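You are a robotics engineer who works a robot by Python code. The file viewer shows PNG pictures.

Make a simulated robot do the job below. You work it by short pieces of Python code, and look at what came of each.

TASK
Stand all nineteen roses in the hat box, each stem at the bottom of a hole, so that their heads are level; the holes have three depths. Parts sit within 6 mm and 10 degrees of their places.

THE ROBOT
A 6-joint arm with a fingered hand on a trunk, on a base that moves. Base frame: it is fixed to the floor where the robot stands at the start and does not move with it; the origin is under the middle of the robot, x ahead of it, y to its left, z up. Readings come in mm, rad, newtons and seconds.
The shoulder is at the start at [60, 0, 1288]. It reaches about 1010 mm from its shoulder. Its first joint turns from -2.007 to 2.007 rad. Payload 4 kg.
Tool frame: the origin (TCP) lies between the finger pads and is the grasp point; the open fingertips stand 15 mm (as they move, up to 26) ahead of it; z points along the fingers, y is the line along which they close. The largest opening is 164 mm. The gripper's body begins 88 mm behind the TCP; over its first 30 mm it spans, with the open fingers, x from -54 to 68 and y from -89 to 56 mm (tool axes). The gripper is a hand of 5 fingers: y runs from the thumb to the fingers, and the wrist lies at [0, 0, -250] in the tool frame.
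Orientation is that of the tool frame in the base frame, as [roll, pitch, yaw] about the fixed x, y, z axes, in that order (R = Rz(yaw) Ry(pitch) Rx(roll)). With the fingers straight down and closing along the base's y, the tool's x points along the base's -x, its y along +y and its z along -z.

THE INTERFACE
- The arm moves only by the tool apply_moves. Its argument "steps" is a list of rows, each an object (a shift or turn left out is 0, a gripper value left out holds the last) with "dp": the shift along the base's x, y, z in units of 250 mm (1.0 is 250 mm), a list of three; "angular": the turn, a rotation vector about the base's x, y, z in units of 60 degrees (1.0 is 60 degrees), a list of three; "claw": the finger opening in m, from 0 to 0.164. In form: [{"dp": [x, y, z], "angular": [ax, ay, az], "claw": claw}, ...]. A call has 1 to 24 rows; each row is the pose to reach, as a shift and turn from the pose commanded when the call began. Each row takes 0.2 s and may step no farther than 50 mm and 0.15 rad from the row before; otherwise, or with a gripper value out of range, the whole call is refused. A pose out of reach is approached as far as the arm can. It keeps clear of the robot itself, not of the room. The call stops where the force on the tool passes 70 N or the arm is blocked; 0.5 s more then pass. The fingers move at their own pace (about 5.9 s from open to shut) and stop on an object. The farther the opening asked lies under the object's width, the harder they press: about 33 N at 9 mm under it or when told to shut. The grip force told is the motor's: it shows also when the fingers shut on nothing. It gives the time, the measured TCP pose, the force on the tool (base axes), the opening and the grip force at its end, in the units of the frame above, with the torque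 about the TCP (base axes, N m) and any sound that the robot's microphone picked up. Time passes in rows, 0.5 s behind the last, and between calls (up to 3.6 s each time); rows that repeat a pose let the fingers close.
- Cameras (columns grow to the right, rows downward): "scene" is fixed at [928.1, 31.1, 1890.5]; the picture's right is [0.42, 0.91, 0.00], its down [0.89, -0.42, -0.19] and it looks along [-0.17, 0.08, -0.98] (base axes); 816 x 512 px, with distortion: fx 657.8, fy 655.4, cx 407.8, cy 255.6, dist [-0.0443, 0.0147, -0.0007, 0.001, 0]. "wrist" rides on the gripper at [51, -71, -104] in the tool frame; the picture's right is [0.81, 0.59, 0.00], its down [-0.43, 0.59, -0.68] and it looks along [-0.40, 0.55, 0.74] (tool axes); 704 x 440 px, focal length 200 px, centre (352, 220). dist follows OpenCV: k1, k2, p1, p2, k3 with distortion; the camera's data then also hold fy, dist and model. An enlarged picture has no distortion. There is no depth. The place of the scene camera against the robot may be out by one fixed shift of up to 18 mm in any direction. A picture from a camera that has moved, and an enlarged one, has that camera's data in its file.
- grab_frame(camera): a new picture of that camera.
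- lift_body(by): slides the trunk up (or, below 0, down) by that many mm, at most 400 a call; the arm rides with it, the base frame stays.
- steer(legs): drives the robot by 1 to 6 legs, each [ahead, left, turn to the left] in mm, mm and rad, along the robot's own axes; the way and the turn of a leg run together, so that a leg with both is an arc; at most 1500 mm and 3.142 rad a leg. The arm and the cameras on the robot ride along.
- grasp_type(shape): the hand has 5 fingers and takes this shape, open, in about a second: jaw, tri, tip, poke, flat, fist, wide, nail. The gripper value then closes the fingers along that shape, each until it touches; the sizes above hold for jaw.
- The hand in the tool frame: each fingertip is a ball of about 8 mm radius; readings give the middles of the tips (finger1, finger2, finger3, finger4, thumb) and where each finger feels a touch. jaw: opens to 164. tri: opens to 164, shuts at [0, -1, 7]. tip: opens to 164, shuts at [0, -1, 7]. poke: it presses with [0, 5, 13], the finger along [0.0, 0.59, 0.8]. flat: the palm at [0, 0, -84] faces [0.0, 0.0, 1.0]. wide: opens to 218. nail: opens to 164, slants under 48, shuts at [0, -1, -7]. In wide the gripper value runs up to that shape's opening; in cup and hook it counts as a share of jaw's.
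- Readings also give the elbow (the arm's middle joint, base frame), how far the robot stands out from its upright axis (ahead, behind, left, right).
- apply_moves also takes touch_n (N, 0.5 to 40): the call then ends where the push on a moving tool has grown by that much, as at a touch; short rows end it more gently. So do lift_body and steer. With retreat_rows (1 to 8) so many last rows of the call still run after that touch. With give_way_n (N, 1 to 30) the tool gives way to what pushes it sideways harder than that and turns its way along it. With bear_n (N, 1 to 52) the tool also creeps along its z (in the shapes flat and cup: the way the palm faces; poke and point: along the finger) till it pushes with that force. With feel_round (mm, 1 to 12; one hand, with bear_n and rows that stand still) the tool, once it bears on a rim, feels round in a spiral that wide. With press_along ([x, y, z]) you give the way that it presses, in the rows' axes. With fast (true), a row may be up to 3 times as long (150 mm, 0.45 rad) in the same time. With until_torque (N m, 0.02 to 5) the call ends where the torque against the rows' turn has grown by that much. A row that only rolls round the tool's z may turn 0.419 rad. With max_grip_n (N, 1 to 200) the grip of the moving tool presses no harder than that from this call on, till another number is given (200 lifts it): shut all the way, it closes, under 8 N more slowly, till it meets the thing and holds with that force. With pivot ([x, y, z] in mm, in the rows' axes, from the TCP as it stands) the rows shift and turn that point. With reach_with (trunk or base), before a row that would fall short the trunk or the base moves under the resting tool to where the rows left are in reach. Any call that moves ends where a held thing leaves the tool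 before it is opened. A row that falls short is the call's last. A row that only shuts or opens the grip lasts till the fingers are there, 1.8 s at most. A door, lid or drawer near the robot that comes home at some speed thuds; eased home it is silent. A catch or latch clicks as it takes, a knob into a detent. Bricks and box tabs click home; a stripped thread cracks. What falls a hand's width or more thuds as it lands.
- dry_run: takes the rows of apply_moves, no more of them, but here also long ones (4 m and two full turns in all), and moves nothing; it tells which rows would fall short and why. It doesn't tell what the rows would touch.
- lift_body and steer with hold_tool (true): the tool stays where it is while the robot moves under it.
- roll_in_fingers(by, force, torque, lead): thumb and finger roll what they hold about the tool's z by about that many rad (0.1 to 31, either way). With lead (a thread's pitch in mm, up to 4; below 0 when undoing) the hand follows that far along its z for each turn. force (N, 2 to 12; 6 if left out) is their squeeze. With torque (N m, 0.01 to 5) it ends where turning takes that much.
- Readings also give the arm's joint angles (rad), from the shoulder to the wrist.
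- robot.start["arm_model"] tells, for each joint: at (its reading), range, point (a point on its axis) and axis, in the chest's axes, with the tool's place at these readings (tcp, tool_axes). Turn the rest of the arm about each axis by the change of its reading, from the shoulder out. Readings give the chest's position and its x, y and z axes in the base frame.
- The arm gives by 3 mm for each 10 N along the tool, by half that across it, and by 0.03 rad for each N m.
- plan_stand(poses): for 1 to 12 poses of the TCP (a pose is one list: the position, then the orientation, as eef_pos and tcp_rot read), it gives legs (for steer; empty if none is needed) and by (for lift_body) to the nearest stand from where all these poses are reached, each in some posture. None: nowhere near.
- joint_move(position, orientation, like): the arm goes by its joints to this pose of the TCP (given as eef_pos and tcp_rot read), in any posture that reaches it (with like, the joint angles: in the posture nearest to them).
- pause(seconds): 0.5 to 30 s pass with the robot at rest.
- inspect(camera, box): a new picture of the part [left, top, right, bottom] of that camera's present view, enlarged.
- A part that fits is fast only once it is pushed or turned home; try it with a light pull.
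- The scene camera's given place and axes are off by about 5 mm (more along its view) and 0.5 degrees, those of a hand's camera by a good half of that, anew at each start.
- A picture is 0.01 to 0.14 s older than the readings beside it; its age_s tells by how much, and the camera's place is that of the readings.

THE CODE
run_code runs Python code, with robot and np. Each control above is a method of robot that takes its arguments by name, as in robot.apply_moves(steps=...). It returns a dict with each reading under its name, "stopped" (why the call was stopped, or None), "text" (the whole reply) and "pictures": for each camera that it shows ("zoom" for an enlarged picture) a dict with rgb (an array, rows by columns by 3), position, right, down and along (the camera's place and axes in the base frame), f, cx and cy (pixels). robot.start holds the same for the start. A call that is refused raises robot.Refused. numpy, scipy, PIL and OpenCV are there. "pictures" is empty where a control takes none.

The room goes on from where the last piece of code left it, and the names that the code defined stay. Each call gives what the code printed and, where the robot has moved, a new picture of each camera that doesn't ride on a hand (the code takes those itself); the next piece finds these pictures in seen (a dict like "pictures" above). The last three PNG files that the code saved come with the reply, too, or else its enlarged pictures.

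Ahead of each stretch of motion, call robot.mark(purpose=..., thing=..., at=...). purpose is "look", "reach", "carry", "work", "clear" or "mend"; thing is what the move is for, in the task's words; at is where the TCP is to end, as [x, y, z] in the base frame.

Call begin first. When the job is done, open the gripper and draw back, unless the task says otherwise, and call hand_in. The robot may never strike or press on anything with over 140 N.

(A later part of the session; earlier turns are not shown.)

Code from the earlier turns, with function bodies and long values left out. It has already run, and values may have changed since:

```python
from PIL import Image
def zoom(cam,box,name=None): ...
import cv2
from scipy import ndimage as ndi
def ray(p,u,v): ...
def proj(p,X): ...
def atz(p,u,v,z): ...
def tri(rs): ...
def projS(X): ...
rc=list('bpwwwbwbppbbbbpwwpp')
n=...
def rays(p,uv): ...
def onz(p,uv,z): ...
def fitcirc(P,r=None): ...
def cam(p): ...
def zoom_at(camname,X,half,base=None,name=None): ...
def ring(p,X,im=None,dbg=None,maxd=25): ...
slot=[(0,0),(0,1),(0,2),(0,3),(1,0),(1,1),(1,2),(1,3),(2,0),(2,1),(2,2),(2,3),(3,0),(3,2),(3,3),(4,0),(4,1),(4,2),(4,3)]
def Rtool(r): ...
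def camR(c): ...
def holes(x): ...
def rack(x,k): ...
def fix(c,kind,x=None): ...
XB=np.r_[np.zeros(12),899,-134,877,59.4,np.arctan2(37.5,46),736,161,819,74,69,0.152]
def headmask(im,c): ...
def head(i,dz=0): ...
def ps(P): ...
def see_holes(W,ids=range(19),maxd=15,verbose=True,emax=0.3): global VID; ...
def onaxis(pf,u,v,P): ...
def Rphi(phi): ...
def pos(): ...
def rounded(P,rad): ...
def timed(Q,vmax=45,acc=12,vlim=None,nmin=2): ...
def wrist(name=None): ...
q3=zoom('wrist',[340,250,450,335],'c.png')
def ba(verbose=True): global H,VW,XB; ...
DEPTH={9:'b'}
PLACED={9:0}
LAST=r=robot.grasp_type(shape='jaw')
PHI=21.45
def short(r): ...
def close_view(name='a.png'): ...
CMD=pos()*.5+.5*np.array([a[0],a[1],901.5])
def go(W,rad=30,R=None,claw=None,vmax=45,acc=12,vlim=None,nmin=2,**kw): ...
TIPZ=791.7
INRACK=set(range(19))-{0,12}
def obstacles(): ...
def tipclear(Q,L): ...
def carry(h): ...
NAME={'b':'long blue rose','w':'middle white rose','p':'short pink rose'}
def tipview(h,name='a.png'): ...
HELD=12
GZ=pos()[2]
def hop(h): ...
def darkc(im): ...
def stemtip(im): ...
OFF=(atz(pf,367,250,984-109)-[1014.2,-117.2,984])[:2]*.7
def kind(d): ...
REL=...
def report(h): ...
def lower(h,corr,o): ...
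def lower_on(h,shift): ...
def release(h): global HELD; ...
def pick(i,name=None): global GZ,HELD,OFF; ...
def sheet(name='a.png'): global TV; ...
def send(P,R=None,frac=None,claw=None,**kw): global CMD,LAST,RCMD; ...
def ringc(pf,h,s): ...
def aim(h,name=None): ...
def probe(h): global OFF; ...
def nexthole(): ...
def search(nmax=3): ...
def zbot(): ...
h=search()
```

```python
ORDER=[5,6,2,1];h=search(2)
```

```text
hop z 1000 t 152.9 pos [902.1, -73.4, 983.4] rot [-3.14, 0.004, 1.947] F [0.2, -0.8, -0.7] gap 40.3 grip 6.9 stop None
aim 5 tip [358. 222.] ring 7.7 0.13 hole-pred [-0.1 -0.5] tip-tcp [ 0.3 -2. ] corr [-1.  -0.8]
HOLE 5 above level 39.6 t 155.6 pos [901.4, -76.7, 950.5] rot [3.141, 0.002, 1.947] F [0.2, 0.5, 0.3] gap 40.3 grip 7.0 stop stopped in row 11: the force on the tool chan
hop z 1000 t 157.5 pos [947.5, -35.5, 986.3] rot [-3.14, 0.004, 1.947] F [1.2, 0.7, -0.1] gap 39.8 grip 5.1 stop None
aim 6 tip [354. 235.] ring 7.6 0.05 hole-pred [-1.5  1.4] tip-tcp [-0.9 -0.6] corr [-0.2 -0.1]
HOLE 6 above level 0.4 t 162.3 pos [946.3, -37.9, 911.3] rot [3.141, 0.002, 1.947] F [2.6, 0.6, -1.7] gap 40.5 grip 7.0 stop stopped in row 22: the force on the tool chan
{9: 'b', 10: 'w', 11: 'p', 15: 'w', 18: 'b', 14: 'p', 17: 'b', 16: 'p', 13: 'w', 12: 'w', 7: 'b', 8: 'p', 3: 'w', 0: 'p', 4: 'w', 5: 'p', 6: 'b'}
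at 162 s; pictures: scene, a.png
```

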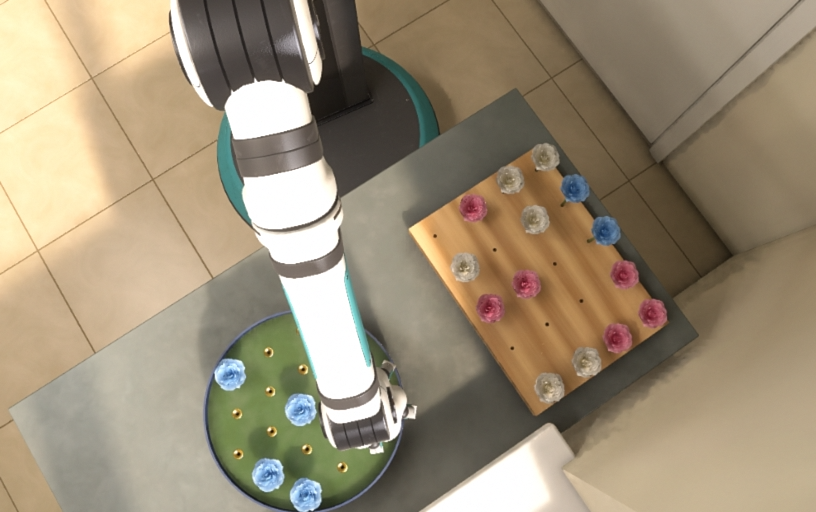

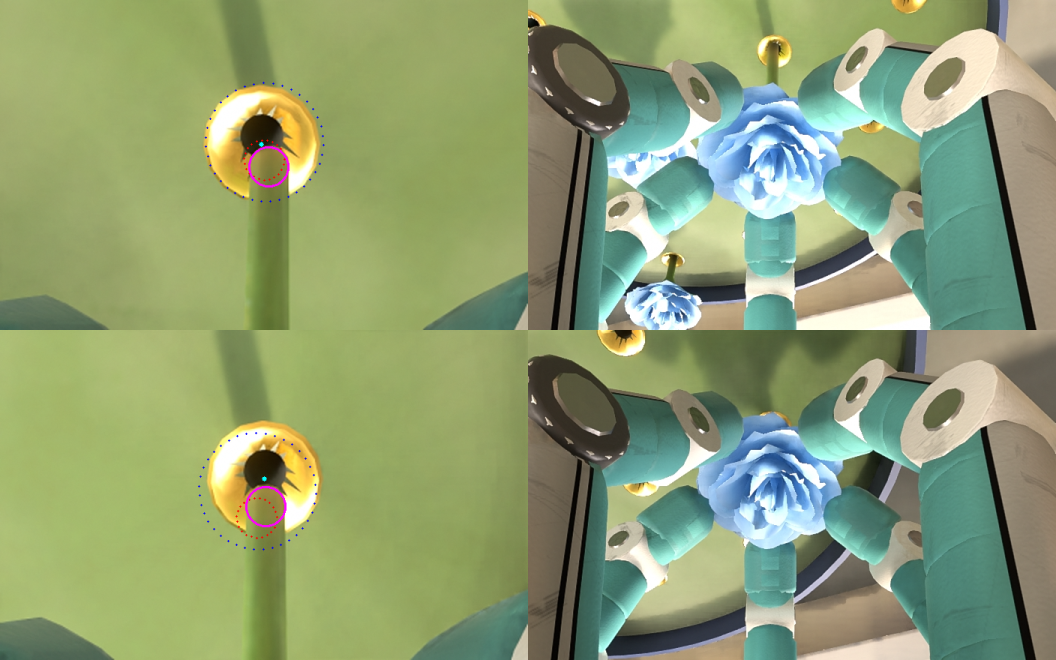

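```python
release(h);pick(11);h=2;carry(h);print(probe(h));sheet()
```

```text
release t 164.2 pos [947.5, -36.8, 945.5] rot [3.141, 0.004, 1.947] F [0.0, 0.3, 0.3] gap 45.9 grip 0.0 stop None
pick 11 err [ 0.  -1.6  0.8] t 170.1 pos [856.6, 397.1, 902.3] rot [-3.14, 0.004, 1.947] F [0.1, 0.1, 0.0] gap 36.4 grip 7.0 stop None
   touch [[19.6, -6.2, 6.6], [12.5, 15.8, 6.3], [-14.2, 16.8, 7.2], [-22.6, -6.0, 5.9], [0.0, -19.7, 7.2]]
carry z 1010 t 174.5 pos [892.2, -16.8, 987.5] rot [-3.14, 0.004, 1.947] F [0.2, -1.0, 0.1] gap 36.4 grip 6.7 stop None
aim 2 tip [353. 218.] ring 7.6 0.06 hole-pred [-0.5  0.6] tip-tcp [-1.9 -0.5] corr [0.9 1.5]
HOLE 2 above level 2.3 t 179.4 pos [889.8, -14.3, 913.6] rot [3.141, 0.004, 1.947] F [0.3, 0.3, 0.8] gap 36.2 grip 6.9 stop stopped in row 22: the force on the tool chan
b
at 179 s; pictures: scene, a.png
```

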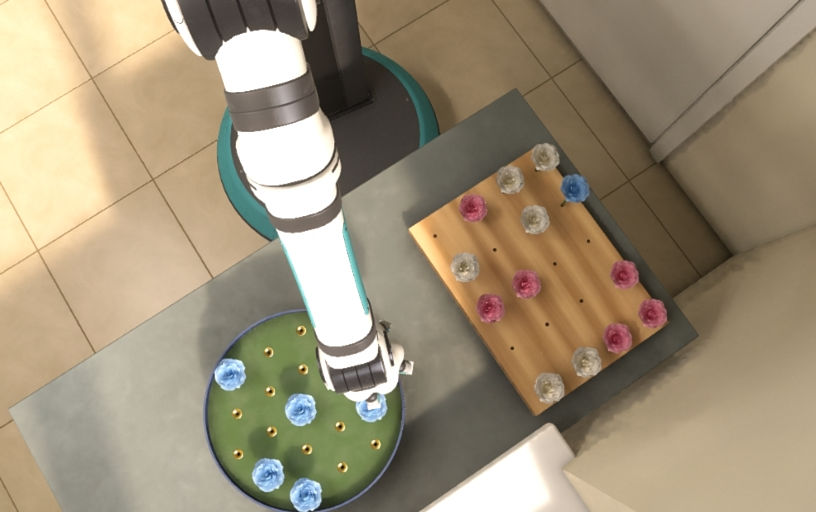

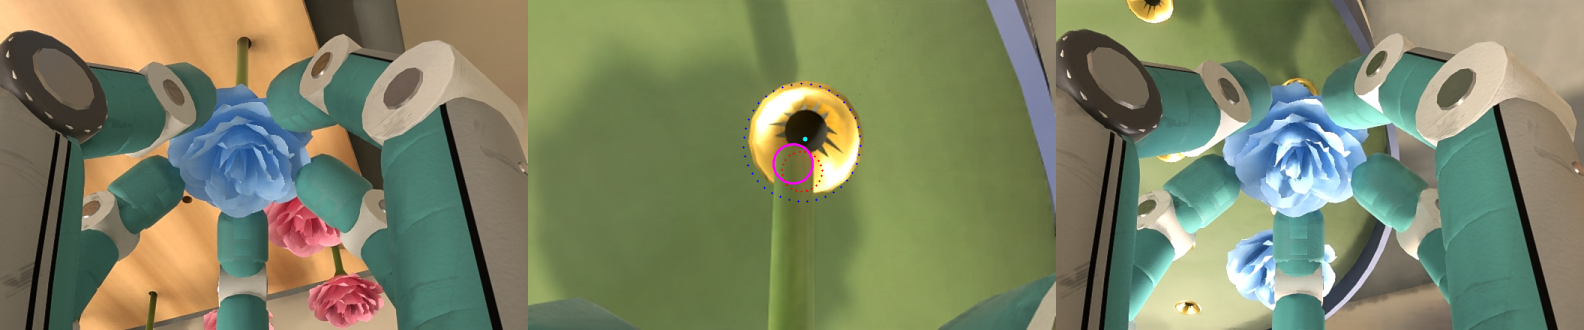

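```python
release(h);pick(7);h=1;carry(h);print(probe(h));sheet()
```

```text
release t 181.6 pos [890.9, -16.2, 949.0] rot [3.141, 0.004, 1.947] F [1.0, 0.1, -0.2] gap 44.3 grip 0.2 stop None
pick 7 err [-0.5 -1.9 -0.5] t 186.7 pos [781.8, 385.4, 901.0] rot [-3.14, -0.004, 1.944] F [0.8, -0.1, 0.7] gap 37.0 grip 6.9 stop None
   touch [[21.3, -6.4, 5.4], [13.5, 16.8, 5.9], [-13.0, 18.4, 5.0], [-20.0, -5.2, 5.6], [-0.7, -19.9, 7.6]]
carry z 1025 t 191.2 pos [844.6, -54.5, 984.6] rot [-3.14, -0.004, 1.944] F [0.0, 0.1, 0.0] gap 37.1 grip 6.8 stop None
aim 1 tip [363. 224.] ring 7.7 0.13 hole-pred [-0.5  0.4] tip-tcp [-0.4  1.9] corr [ 0.5 -1.5]
HOLE 1 above level 21.3 t 195.2 pos [846.1, -54.2, 931.3] rot [-3.14, -0.004, 1.944] F [-0.7, 1.2, 0.7] gap 37.0 grip 7.5 stop stopped in row 18: the force on the tool chan
w
at 195 s; pictures: scene, a.png
```

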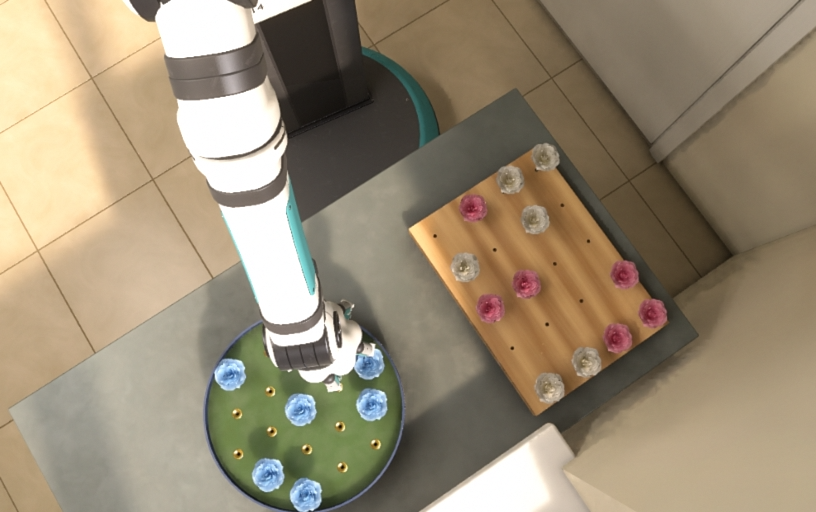

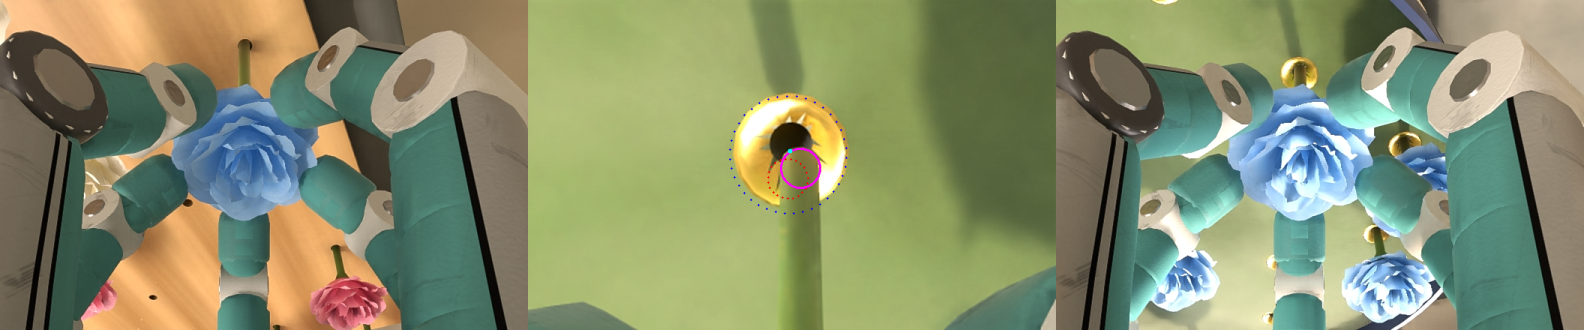

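```python
def lower(h,corr,o):
    assert np.linalg.norm(corr)<7
    t=CMD[:2]+np.array(corr);rel=REL[rc[HELD]]
    send([[*(t+o*.6*np.clip((rel[2]-z)/50,0,1)),zbot()+z] for z in rel],touch_n=3.2);return report(h)
h=3;hop(h);print(probe(h),DEPTH);sheet()
```

```text
hop z 999 t 197.6 pos [809.9, -155.1, 982.7] rot [-3.14, -0.006, 1.944] F [0.7, 0.0, -0.1] gap 38.0 grip 6.9 stop None
aim 3 tip [360. 240.] ring 7.7 0.11 hole-pred [-0.9 -0.6] tip-tcp [-0.6  0.8] corr [-1.6  1.9]
HOLE 3 above level 16.3 t 201.8 pos [806.9, -151.0, 926.3] rot [3.138, 0.001, 1.945] F [0.9, -0.1, -0.1] gap 37.7 grip 6.8 stop stopped in row 19: the force on the tool chan
Traceback (most recent call last):
  File "code42", line 5, in <module>
    h=3;hop(h);print(probe(h),DEPTH);sheet()
                     ~~~~~^^^
  File "code33", line 39, in probe
    try: DEPTH[h]=kind(d)
                  ~~~~^^^
  File "code30", line 10, in kind
    k=int(round(d/20));assert abs(d-20*k)<3.5 and 0<=k<=2 and LAST['stopped'],d
                              ^^^^^^^^^^^^^^^^^^^^^^^^^^^^^^^^^^^^^^^^^^^^^^^
AssertionError: 16.299999999999955
at 202 s; pictures: scene, a.png
```

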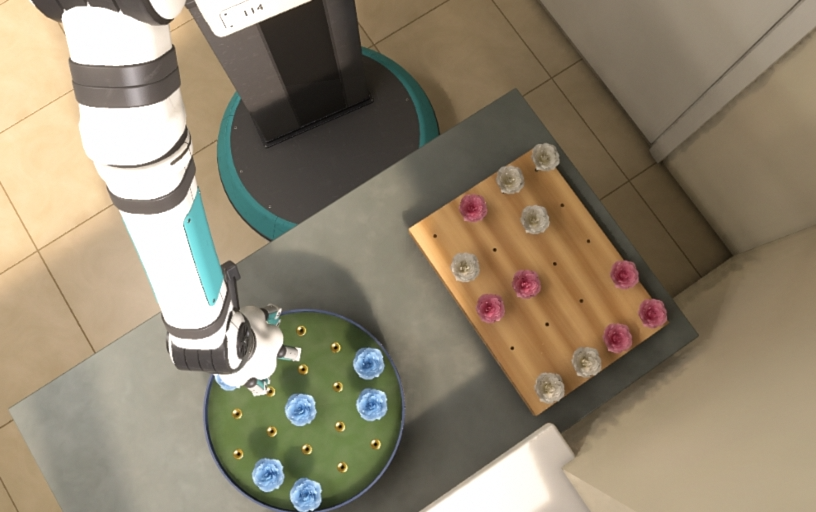

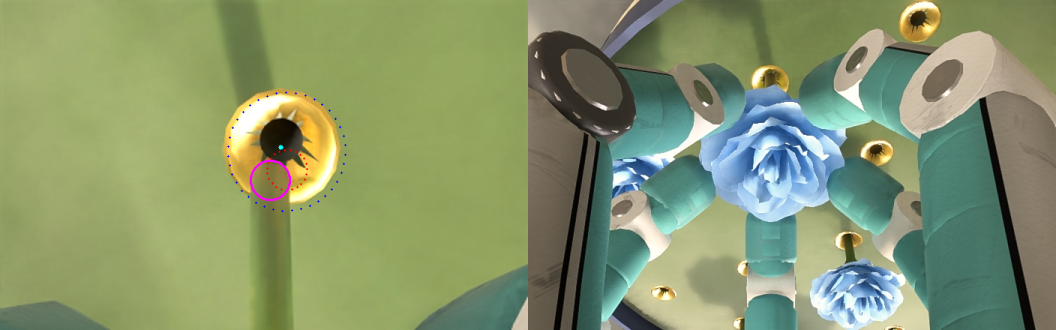

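```python
print(LAST['text'])
zoom('scene',[205,325,305,400],'a.png')
p=zoom('wrist',[230,130,400,260]);Image.fromarray(p['rgb']).resize((1408,880),Image.LANCZOS).save('b.png')
print(H[3],H[7],CMD)
```

```text
time_s: 201.8
eef_pos: [806.9, -151.0, 926.3]
tcp_rot: [3.138, 0.001, 1.945]
ft_force: [0.9, -0.1, -0.1]
wrist_torque: [-0.08, -0.08, 0.03]
finger_gap: 37.7
gripper_force: 6.8
shape: jaw
fingertips: [[26.5, -8.0, 6.1], [15.2, 22.6, 5.4], [-16.0, 22.0, 6.2], [-25.2, -7.4, 5.9], [0.2, -26.1, 6.7]]
touch: [[21.1, -5.1, 5.7], [13.6, 17.1, 6.1], [-12.9, 16.7, 7.6], [-20.3, -5.2, 5.6], [0.1, -19.4, 6.5]]
joint angles: [0.478, 0.82, 0.0, 1.766, 0.005, 0.55, -0.857]
elbow: [588.6, -35.2, 1501.6]
joints allow a turn about the tool's z of: [3.84, -2.094]
trunk travel left (down, up): [-816.0, 174.0]
robot x, y, heading: [275.3, 88.7, -0.004]
stands out: [602.0, 340.0, 311.0, 313.0]
chest position: [275.2, 92.2, 1287.6]
chest axes: [[1.0, 0.0, -0.0018], [0.0, 1.0, 0.0003], [0.0018, -0.0003, 1.0]]
stopped in row 19: the force on the tool changed by as much as was asked; the commanded pose now lies on the row's line, as far along as the tool got
[ 808.6 -151.9  867.6] [ 818.4 -211.1  867.6] [ 807.1 -151.1  926.3]
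at 202 s; pictures: a.png, b.png
```

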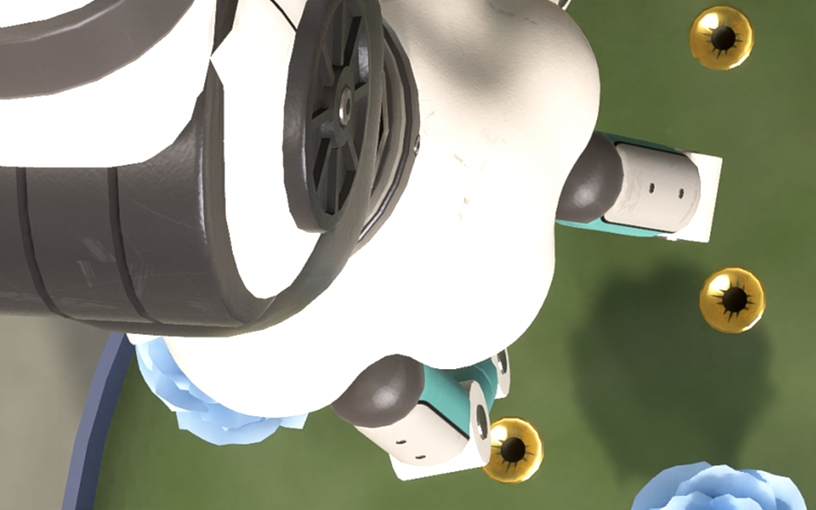

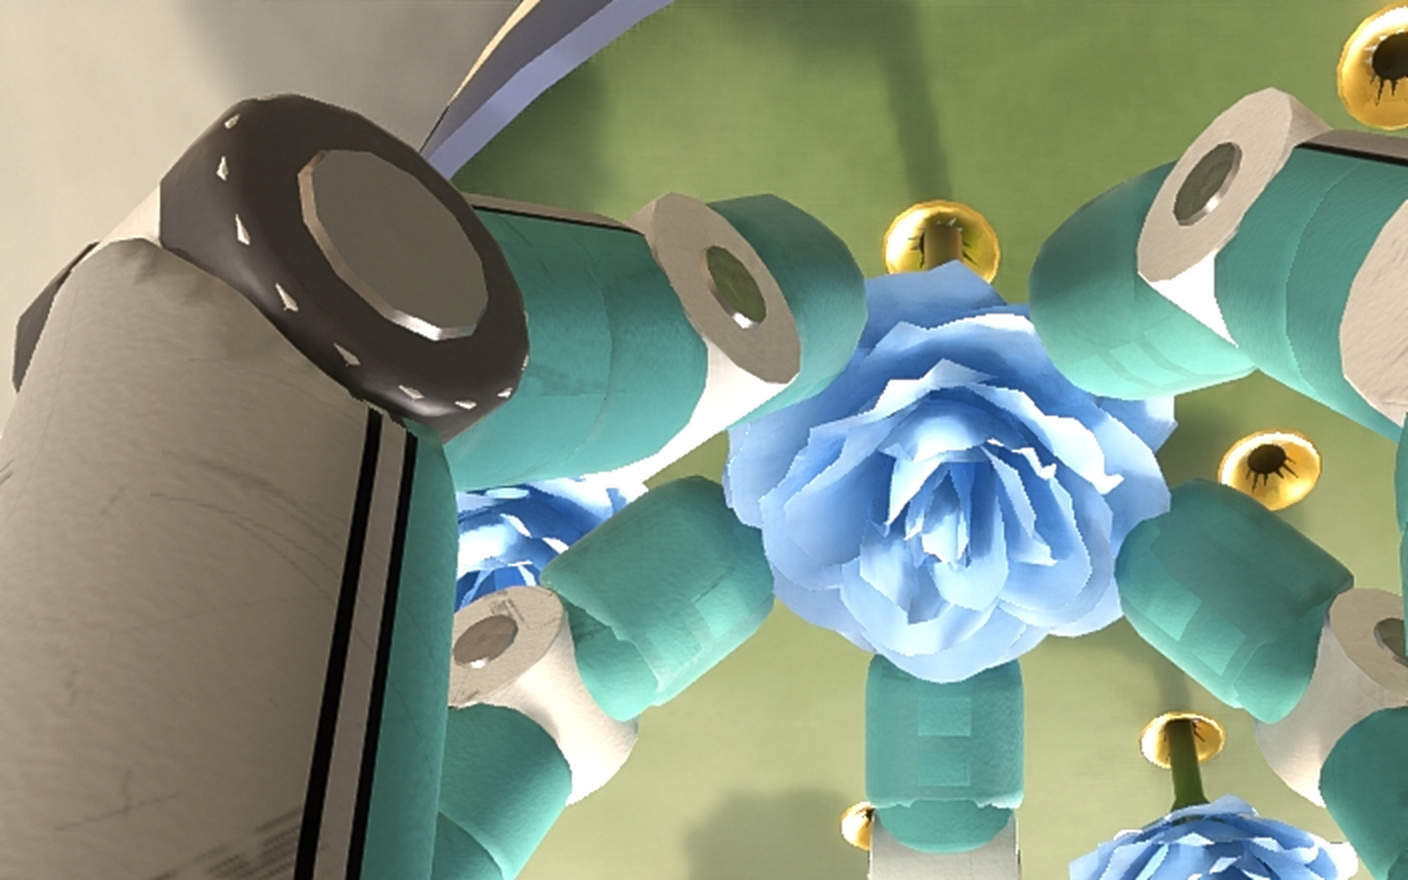

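```python
pb=zoom('wrist',[270,130,450,280])['rgb'];TV=[pb]
t=CMD[:2]+[1.3,-.8]
send([[*t,zbot()+z] for z in (15,13.5,12,10,7.5,5,2.5,0,-2,-4,-6)],touch_n=3.0);d=report(3);print(LAST['wrist_torque'],LAST['touch'])
TV.append(zoom('wrist',[270,130,450,280])['rgb']);sheet()
```

```text
HOLE 3 above level 3.6 t 203.9 pos [808.2, -149.9, 913.6] rot [-3.141, -0.001, 1.946] F [-0.6, -1.0, 0.6] gap 37.7 grip 7.4 stop stopped in row 8: the force on the tool chang
[-0.06, 0.0, 0.0] [[21.2, -6.1, 5.9], [12.9, 16.6, 5.7], [-12.7, 16.8, 6.6], [-22.9, -5.3, 5.7], [0.2, -20.6, 7.7]]
at 204 s; pictures: scene, a.png
```

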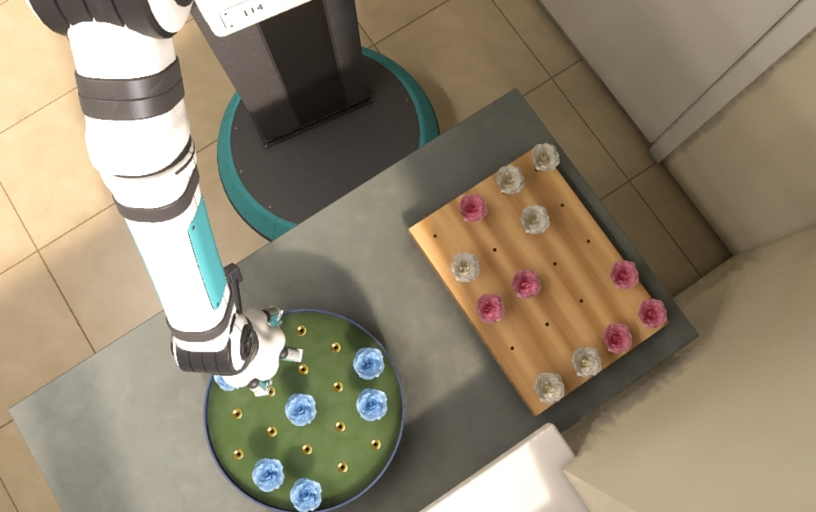

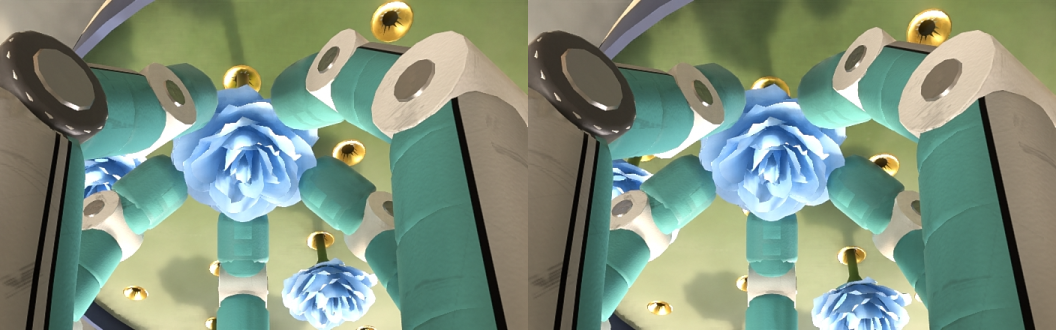

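```python
DEPTH[3]='b'
pf=fix(p,'w');Rt=Rtool(LAST)
def infinger(u,v,az,lat):
    o,d=ray(pf,u/2,v/2);o=Rt.T@(o-np.array([806.9,-151.0,926.3]));d=Rt.T@d
    e=np.array([np.sin(np.radians(az)),np.cos(np.radians(az)),0]);nn=np.array([e[1],-e[0],0])
    if o@nn<0: nn=-nn
    X=o+d*(lat-o@nn)/(d@nn);return round(X@e,1),round(X[2],1)
print('f4 DIP',infinger(487,640,-108,9.5),'f1 DIP',infinger(1207,182,108,9.5),'thumb DIP',infinger(735,287,180,9.5),'thumb PIP',infinger(392,243,180,11))
print('f4 back',infinger(545,572,-108,5),infinger(675,480,-108,5),'f2 back',infinger(1350,578,36,5),infinger(1225,485,36,5))
def release(h,op=44):
    global HELD
    a=CMD.copy();zt=946;k=(zt-a[2])/34
    robot.mark(purpose='clear',thing=NAME[rc[HELD]]+' standing in its hole',at=[float(a[0]),float(a[1]),zt])
    r=send([a,a+[0,0,2*k],a+[0,0,9*k],a+[0,0,22*k],a+[0,0,34*k]],claw=op);PLACED[h]=HELD;HELD=None;print('release',end=' ');short(r)
release(3);W=wrist('a.png');close_view('b.png');print(DEPTH)
```

```text
f4 DIP (np.float64(42.4), np.float64(-10.5)) f1 DIP (np.float64(45.7), np.float64(-12.4)) thumb DIP (np.float64(37.8), np.float64(-15.5)) thumb PIP (np.float64(59.1), np.float64(-43.2))
f4 back (np.float64(42.4), np.float64(4.1)) (np.float64(29.0), np.float64(14.5)) f2 back (np.float64(43.2), np.float64(3.0)) (np.float64(30.6), np.float64(13.9))
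release t 206.1 pos [808.2, -152.5, 946.5] rot [3.14, -0.003, 1.946] F [0.0, 0.1, 0.4] gap 42.9 grip 0.0 stop None
{9: 'b', 10: 'w', 11: 'p', 15: 'w', 18: 'b', 14: 'p', 17: 'b', 16: 'p', 13: 'w', 12: 'w', 7: 'b', 8: 'p', 3: 'b', 0: 'p', 4: 'w', 5: 'p', 6: 'b', 2: 'b', 1: 'w'}
at 206 s; pictures: scene, a.png, b.png
```

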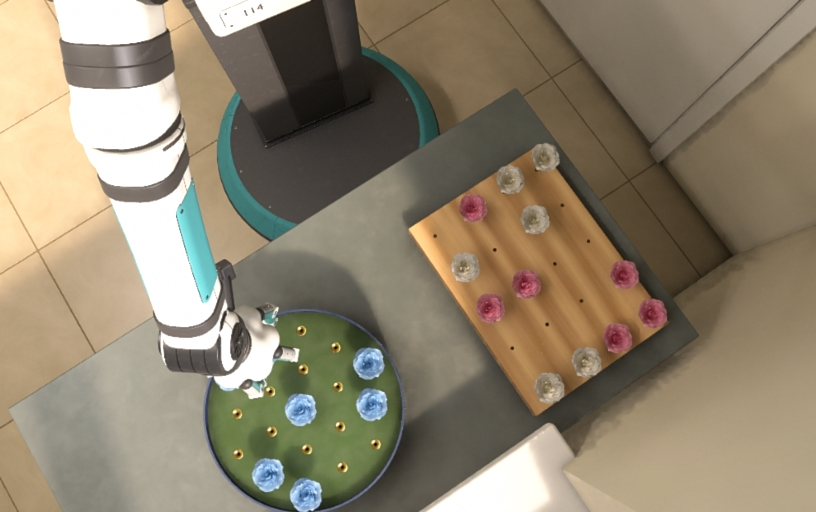

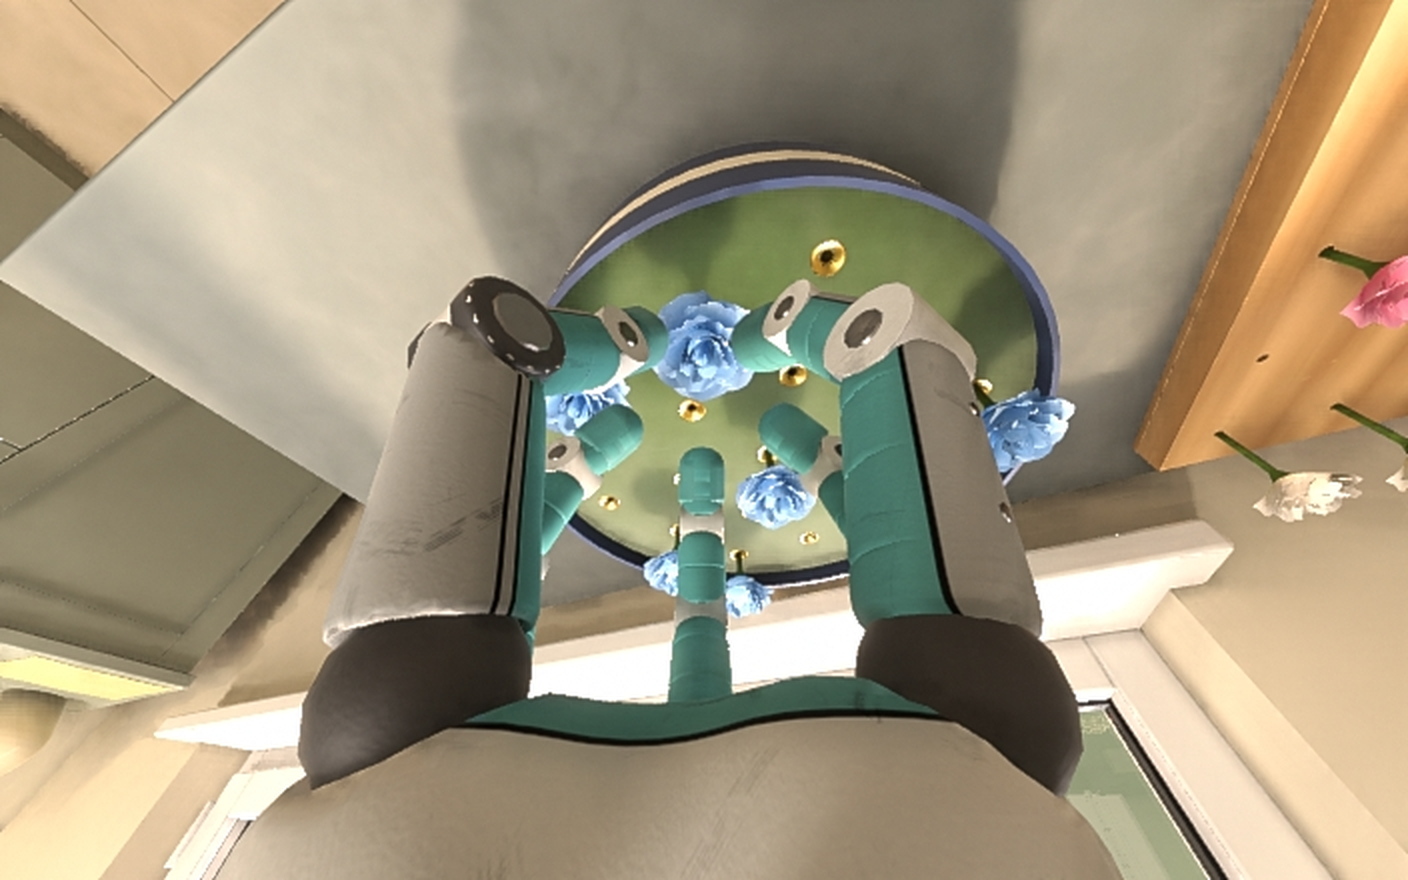

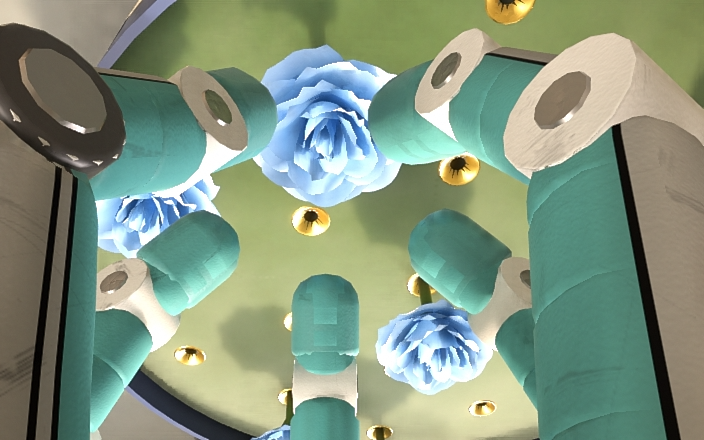

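```python
q4=zoom('wrist',[560,235,680,310],'a.png');sz6=zoom('scene',[520,400,610,490],'b.png');Image.fromarray(q3['rgb']).save('c.png')
```

```text
at 206 s; pictures: a.png, b.png, c.png
```

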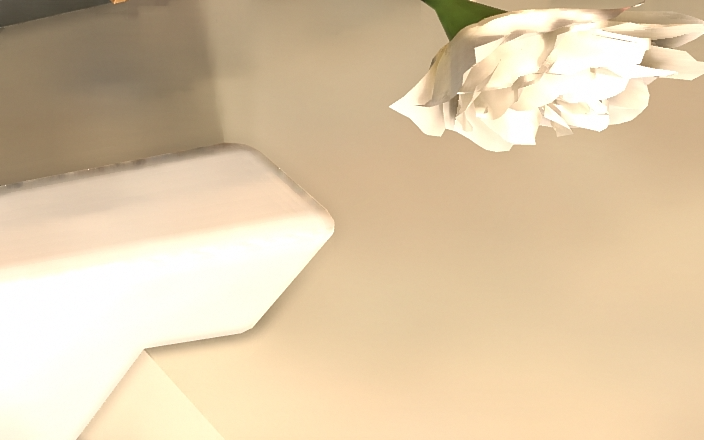

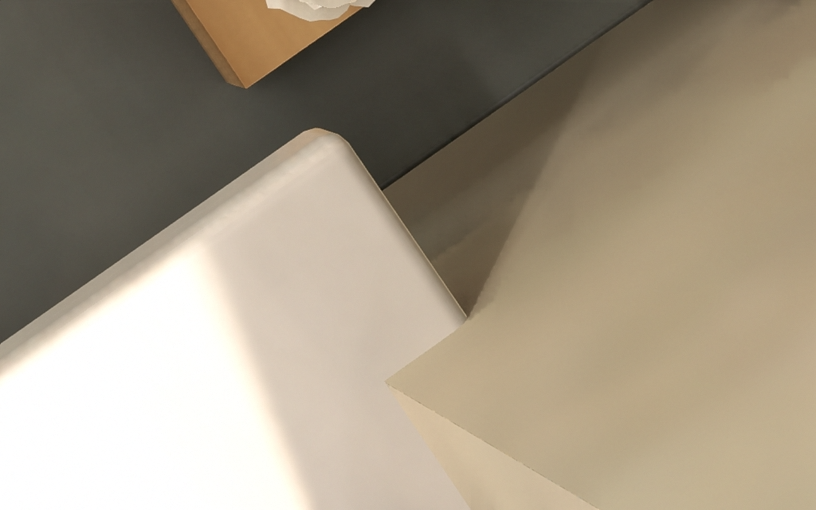

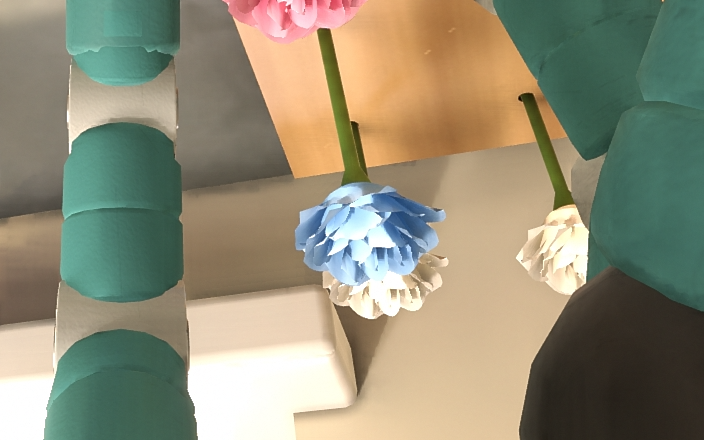

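```python
for a_,b_,c_ in (((386,382),(145,350),(294,413)),((333,143),(326,222),(331,350))):
    X,e=tri([ray(fix(sz6,'s'),*a_),ray(fix(q4,'w'),*b_),ray(fix(q3,'w'),*c_)]);print(X,np.round(e,1),X@n)
print(rack(XB,slot[15]),rack(XB,slot[15])@n)
GRIPZ={'b':901.5,'w':884.0,'p':864.0}
def pick(i,op=54):
    global HELD,GZ,OFF
    a=rack(XB,slot[i]);hd=head(i);m=(a+hd)/2;z=GRIPZ[rc[i]];s=CMD.copy()
    robot.mark(purpose='reach',thing=NAME[rc[i]]+' in the rack',at=[float(a[0]),float(a[1]),z])
    u=(m-s)[:2];u/=np.linalg.norm(u)
    zt=max([GRIPZ[rc[j]] for j in INRACK])+52
    Q=rounded([s,[*(s[:2]+u*25),956],[*(m[:2]-u*150),952],[m[0],m[1],zt+4],[m[0],m[1],z+14],[a[0],a[1]+.5,z]],[20,60,30,6])
    P,f=timed(Q,vmax=48,vlim=lambda s,L:np.where(L-s<26,14,14+(L-s-26)*.6))
    P=np.vstack([P,P[-1]]);f=np.r_[f,1]
    r=send(P,Rphi(PHI),f,[op]*(len(P)-2)+[49,0],max_grip_n=7);print('pick',i,'err',pos()-[a[0],a[1],z],end=' ');short(r)
    print('   touch',r.get('touch'),'tips z',np.mean([t[2] for t in r['fingertips']]).round(1))
    HELD=i;INRACK.discard(i);GZ=pos()[2];OFF=np.zeros(2)
    p=zoom('wrist',[270,130,450,280]);TV.append(p['rgb'])
    assert 32<r['finger_gap']<41 and r['gripper_force']>4 and not r['stopped']
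PHI=33.45;pick(4);sheet();W=wrist('b.png');sb=zoom('scene',[190,295,420,512],'c.png')
```

```text
[1149.9  178.4  882.6] [0.5 0.8 0.7] 1163.6881920814299
[1089.5  195.   879.6] [1.1 0.7 0.5] 1106.4400355394712
[1037.   213.5  812.3] 1057.3962502726963
pick 4 err [0.1 1.7 0. ] t 210.9 pos [814.3, 181.1, 884.0] rot [3.139, -0.001, 2.153] F [0.2, 0.1, -0.1] gap 36.5 grip 7.1 stop None
   touch [[20.0, -6.3, 5.5], [13.4, 18.0, 7.4], [-12.1, 16.4, 6.8], [-19.2, -6.7, 7.2], [-1.1, -20.7, 7.4]] tips z 7.0
at 211 s; pictures: scene, a.png, b.png, c.png
```

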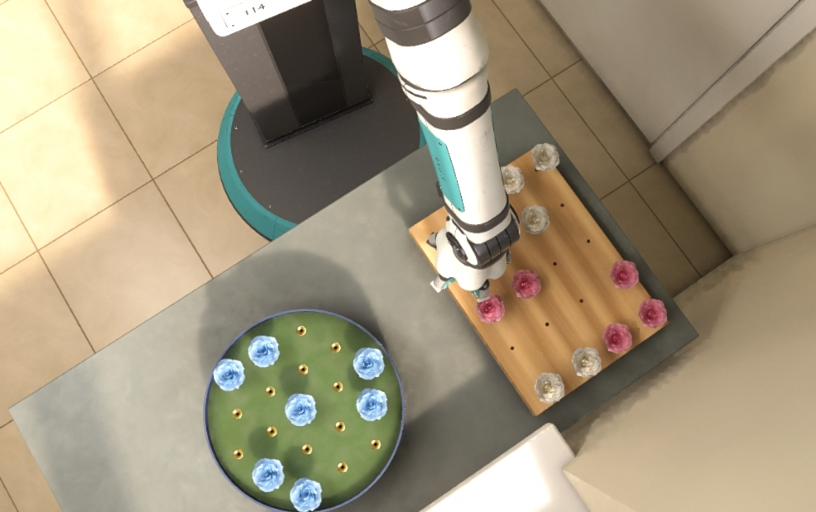

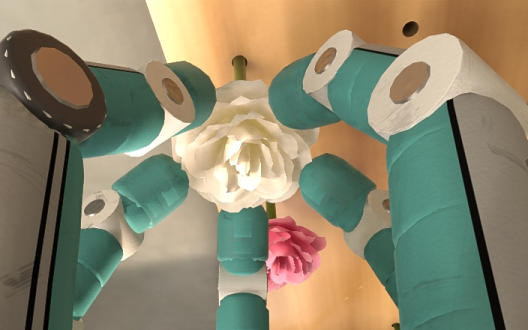

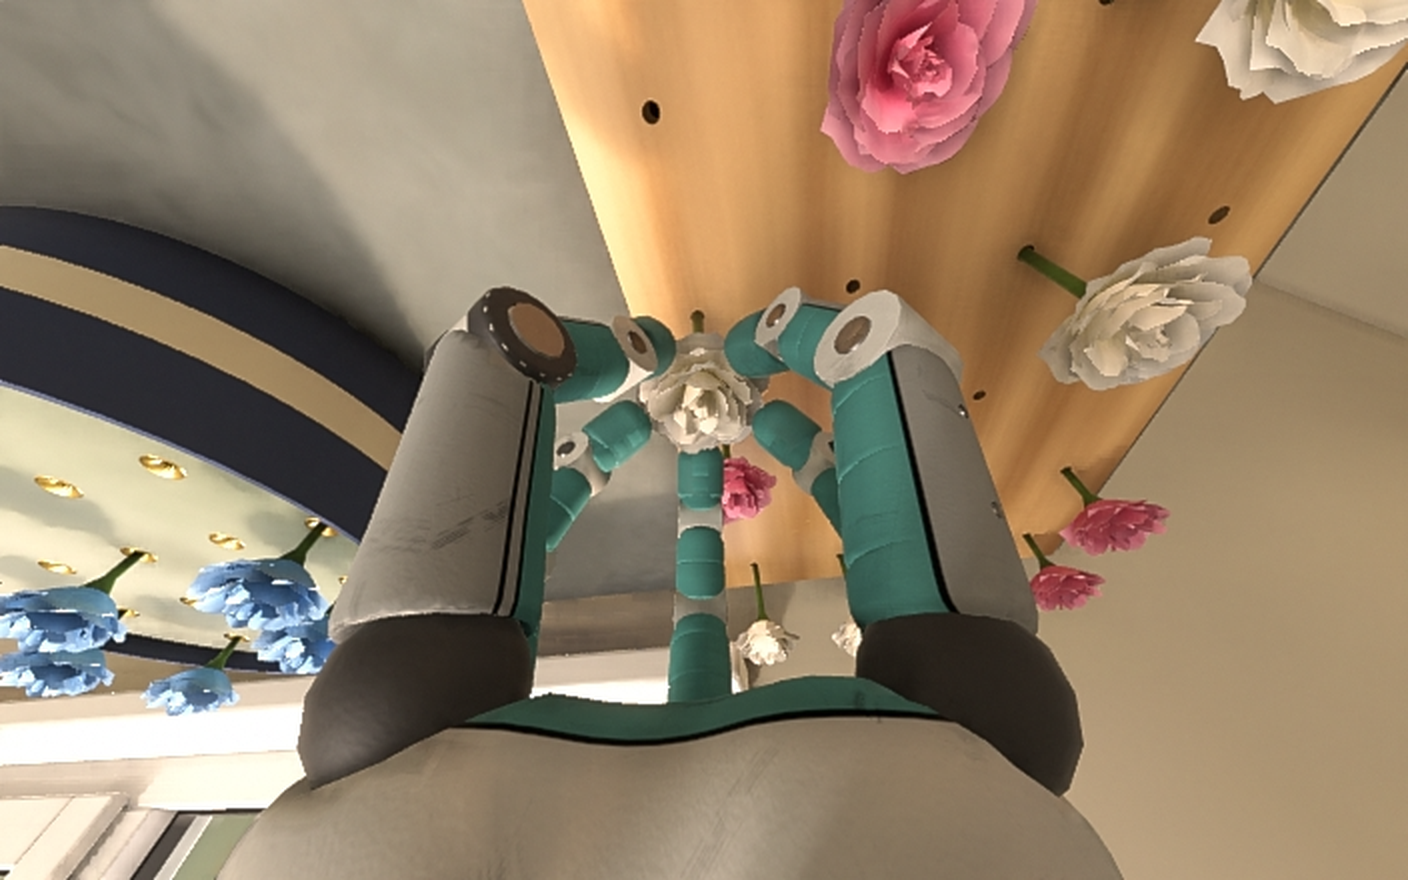

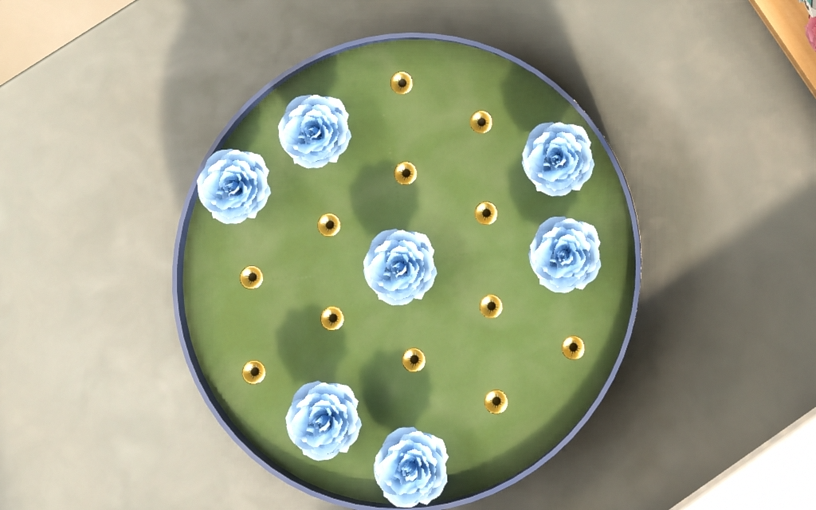

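```python
def tipview(h,name=None):
    L=GZ-TIPZ;d=np.array([0,0,L])-[51,-71,-104];al=np.array([-.3979,.5475,.7362]);dn=np.array([-.4329,.5955,-.6767])
    v=220+200.2*(d@dn)/(d@al);d0=np.array([-51,71,214.]);v0=220+200.2*(d0@dn)/(d0@al);k=(d0@al)/(d@al);vc=142+v-v0
    p=zoom('wrist',[round(350-32*k),round(vc-20*k),round(350+32*k),round(vc+20*k)]);pf=fix(p,'w');im=p['rgb'].copy()
    c=np.r_[H[h][:2],pos()[2]-L]
    for u,v in proj(pf,c+2.6*np.c_[np.cos(np.linspace(0,6.28,24)),np.sin(np.linspace(0,6.28,24)),np.zeros(24)]): cv2.circle(im,(int(u),int(v)),1,(255,0,0),-1)
    for u,v in proj(pf,H[h]+7.8*np.c_[np.cos(np.linspace(0,6.28,40)),np.sin(np.linspace(0,6.28,40)),np.zeros(40)]): cv2.circle(im,(int(u),int(v)),1,(0,0,255),-1)
    return pf,im
def stemtip(im):
    g=cv2.GaussianBlur(im.astype(np.float32),(0,0),1.5)
    GX=cv2.Sobel(g,cv2.CV_32F,1,0)/8;GY=cv2.Sobel(g,cv2.CV_32F,0,1)/8;G=np.minimum(np.hypot(GX,GY).sum(2),12)
    V,U=np.mgrid[170:290,295:430];S=np.zeros(V.shape);r=26
    pts=[(r*np.cos(t),-r*np.sin(t),np.cos(t),-np.sin(t)) for t in np.linspace(0,np.pi,21)]+[(s*r,y,s,0) for s in (-1,1) for y in range(4,56,4)]
    for x,y,nx,ny in pts:
        vv,uu=V+int(round(y)),U+int(round(x));S+=np.minimum(np.abs(GX[vv,uu]*nx+GY[vv,uu]*ny).sum(-1),25)/len(pts)
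    S-=2*cv2.blur(G,(30,60))[V+15,U]
    S=cv2.GaussianBlur(S,(0,0),1.2);k=np.unravel_index(S.argmax(),S.shape);return np.array([U[k],V[k]],float)
def ringc(pf,h,s):
    g=cv2.GaussianBlur(pf['rgb'].astype(np.float32),(0,0),1.2)+4
    a=np.log(g[...,0]/g[...,1]);m=(a>0.06)|(g.min(2)>235)
    m=ndi.binary_opening(ndi.binary_closing(m,iterations=3),iterations=2)
    u0,v0=proj(pf,H[h]);vv,uu=np.mgrid[:m.shape[0],:m.shape[1]];m&=(np.hypot(uu-u0,vv-v0)<108)&(vv<v0+45)
    pts=np.c_[uu[m],vv[m]].astype(np.int32);hull=cv2.convexHull(pts)[:,0,:];hull=hull[hull[:,1]<v0+42]
    P=onz(pf,hull,H[h][2])[:,:2];c,r,e=fitcirc(P)
    return np.r_[c,H[h][2]],r,e
h=13;carry(h);corr,o=aim(h);sheet()
```

```text
carry z 1036 t 214.8 pos [921.6, -195.8, 968.0] rot [3.141, 0.003, 2.153] F [-0.1, 0.9, -0.3] gap 36.5 grip 6.5 stop None
aim 13 tip [334. 219.] ring 7.7 0.06 hole-pred [ 0.8 -0.2] tip-tcp [-0.  -3.2] corr [0.3 4.7]
at 215 s; pictures: scene, a.png
```

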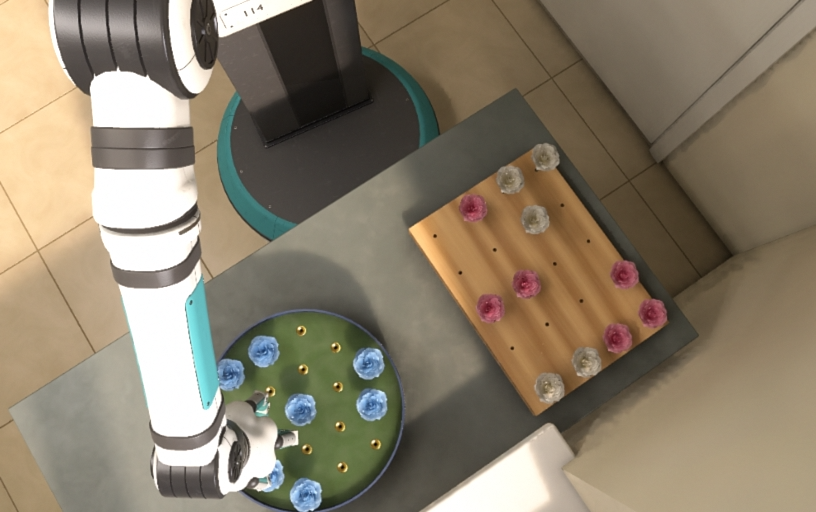

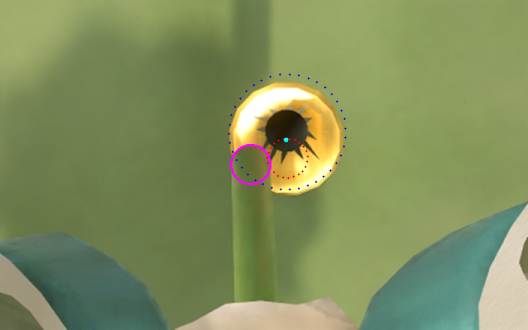

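```python
REL['w']=[52,48,45,42,37,32,27,22,17,12,7,3,1,-1,-3,-5]
d=lower(h,corr,o);print(LAST['wrist_torque'],LAST['touch']);close_view();
```

```text
HOLE 13 above level -0.2 t 218.6 pos [920.9, -191.6, 912.8] rot [3.141, 0.003, 2.153] F [0.1, -0.8, 1.6] gap 36.8 grip 7.4 stop stopped in row 16: the force on the tool chan
[0.01, -0.01, 0.0] [[20.3, -7.2, 6.7], [13.7, 17.0, 7.0], [-11.6, 16.8, 7.2], [-19.8, -8.1, 6.5], [-1.2, -21.2, 7.3]]
at 219 s; pictures: scene, a.png
```

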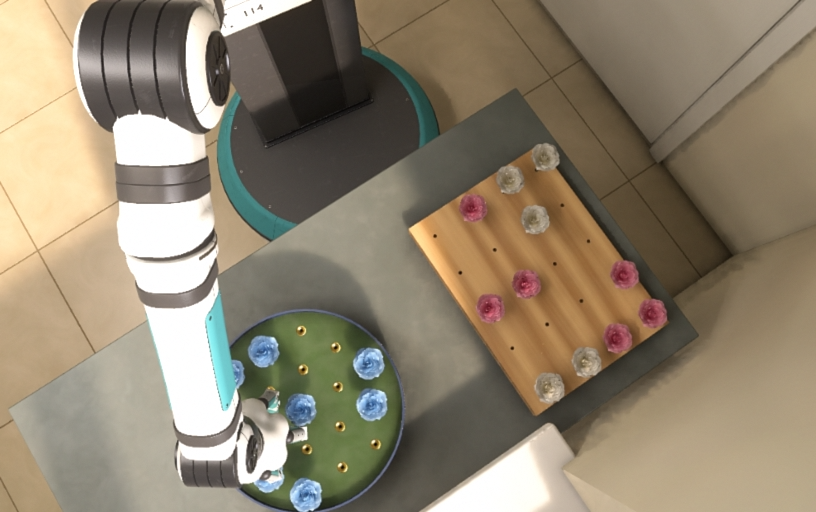

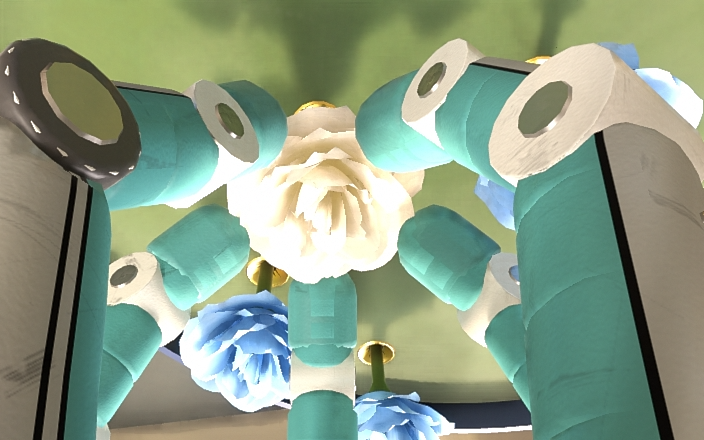

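```python
def pick(i,op=54):
    global HELD,GZ,OFF
    a=rack(XB,slot[i]);hd=head(i);m=(a+hd)/2;z=GRIPZ[rc[i]];s=CMD.copy()
    robot.mark(purpose='reach',thing=NAME[rc[i]]+' in the rack',at=[float(a[0]),float(a[1]),z])
    u=(m-s)[:2];u/=np.linalg.norm(u)
    zt=max([GRIPZ[rc[j]] for j in INRACK])+52
    Q=rounded([s,[*(s[:2]+u*25),956],[*(m[:2]-u*150),952],[m[0],m[1],zt+4],[m[0],m[1],z+14],[a[0],a[1],z]],[20,60,30,6])
    P,f=timed(Q,vmax=48,vlim=lambda s,L:np.where(L-s<26,14,14+(L-s-26)*.6))
    P=np.vstack([P,P[-1]]);f=np.r_[f,1]
    r=send(P,Rphi(PHI),f,[op]*(len(P)-2)+[49,0],max_grip_n=7);print('pick',i,'err',pos()-[a[0],a[1],z],end=' ');short(r)
    print('   touch',r.get('touch'))
    HELD=i;INRACK.discard(i);GZ=pos()[2];OFF=(a-pos())[:2]*.8+[-.4,-.6]
    p=zoom('wrist',[270,130,450,280]);TV.append(p['rgb'])
    assert 32<r['finger_gap']<41 and r['gripper_force']>4 and not r['stopped']
def place(h):
    carry(h);corr,o=aim(h);d=lower(h,corr,o);TV.append(zoom('wrist',[270,130,450,280])['rgb']);sheet();return d
release(h);PHI=33.45;pick(15);h=12;d=place(h)
```

```text
release t 221.3 pos [921.8, -189.9, 945.6] rot [3.141, 0.003, 2.153] F [0.2, 0.5, 1.0] gap 43.5 grip 0.2 stop None
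pick 15 err [ 0.2  1.1 -0.3] t 226.8 pos [1037.2, 214.6, 883.7] rot [3.141, 0.003, 2.153] F [0.2, -0.2, 0.3] gap 39.3 grip 7.2 stop None
   touch [[19.7, -6.0, 6.3], [12.9, 18.8, 6.6], [-13.0, 18.4, 6.9], [-19.0, -7.6, 6.2], [-0.9, -19.1, 6.2]]
carry z 1032 t 231.6 pos [874.5, -230.4, 968.2] rot [-3.139, -0.004, 2.152] F [0.5, 0.6, 0.0] gap 39.4 grip 7.3 stop None
aim 12 tip [352. 229.] ring 7.7 0.05 hole-pred [0.1 1.1] tip-tcp [-1.5 -0. ] corr [ 1.7 -0.8]
HOLE 12 above level 1.8 t 235.2 pos [875.9, -231.0, 914.5] rot [-3.139, -0.004, 2.152] F [-0.3, -0.3, 0.3] gap 39.3 grip 7.2 stop stopped in row 15: the force on the tool chan
at 235 s; pictures: scene, a.png
```

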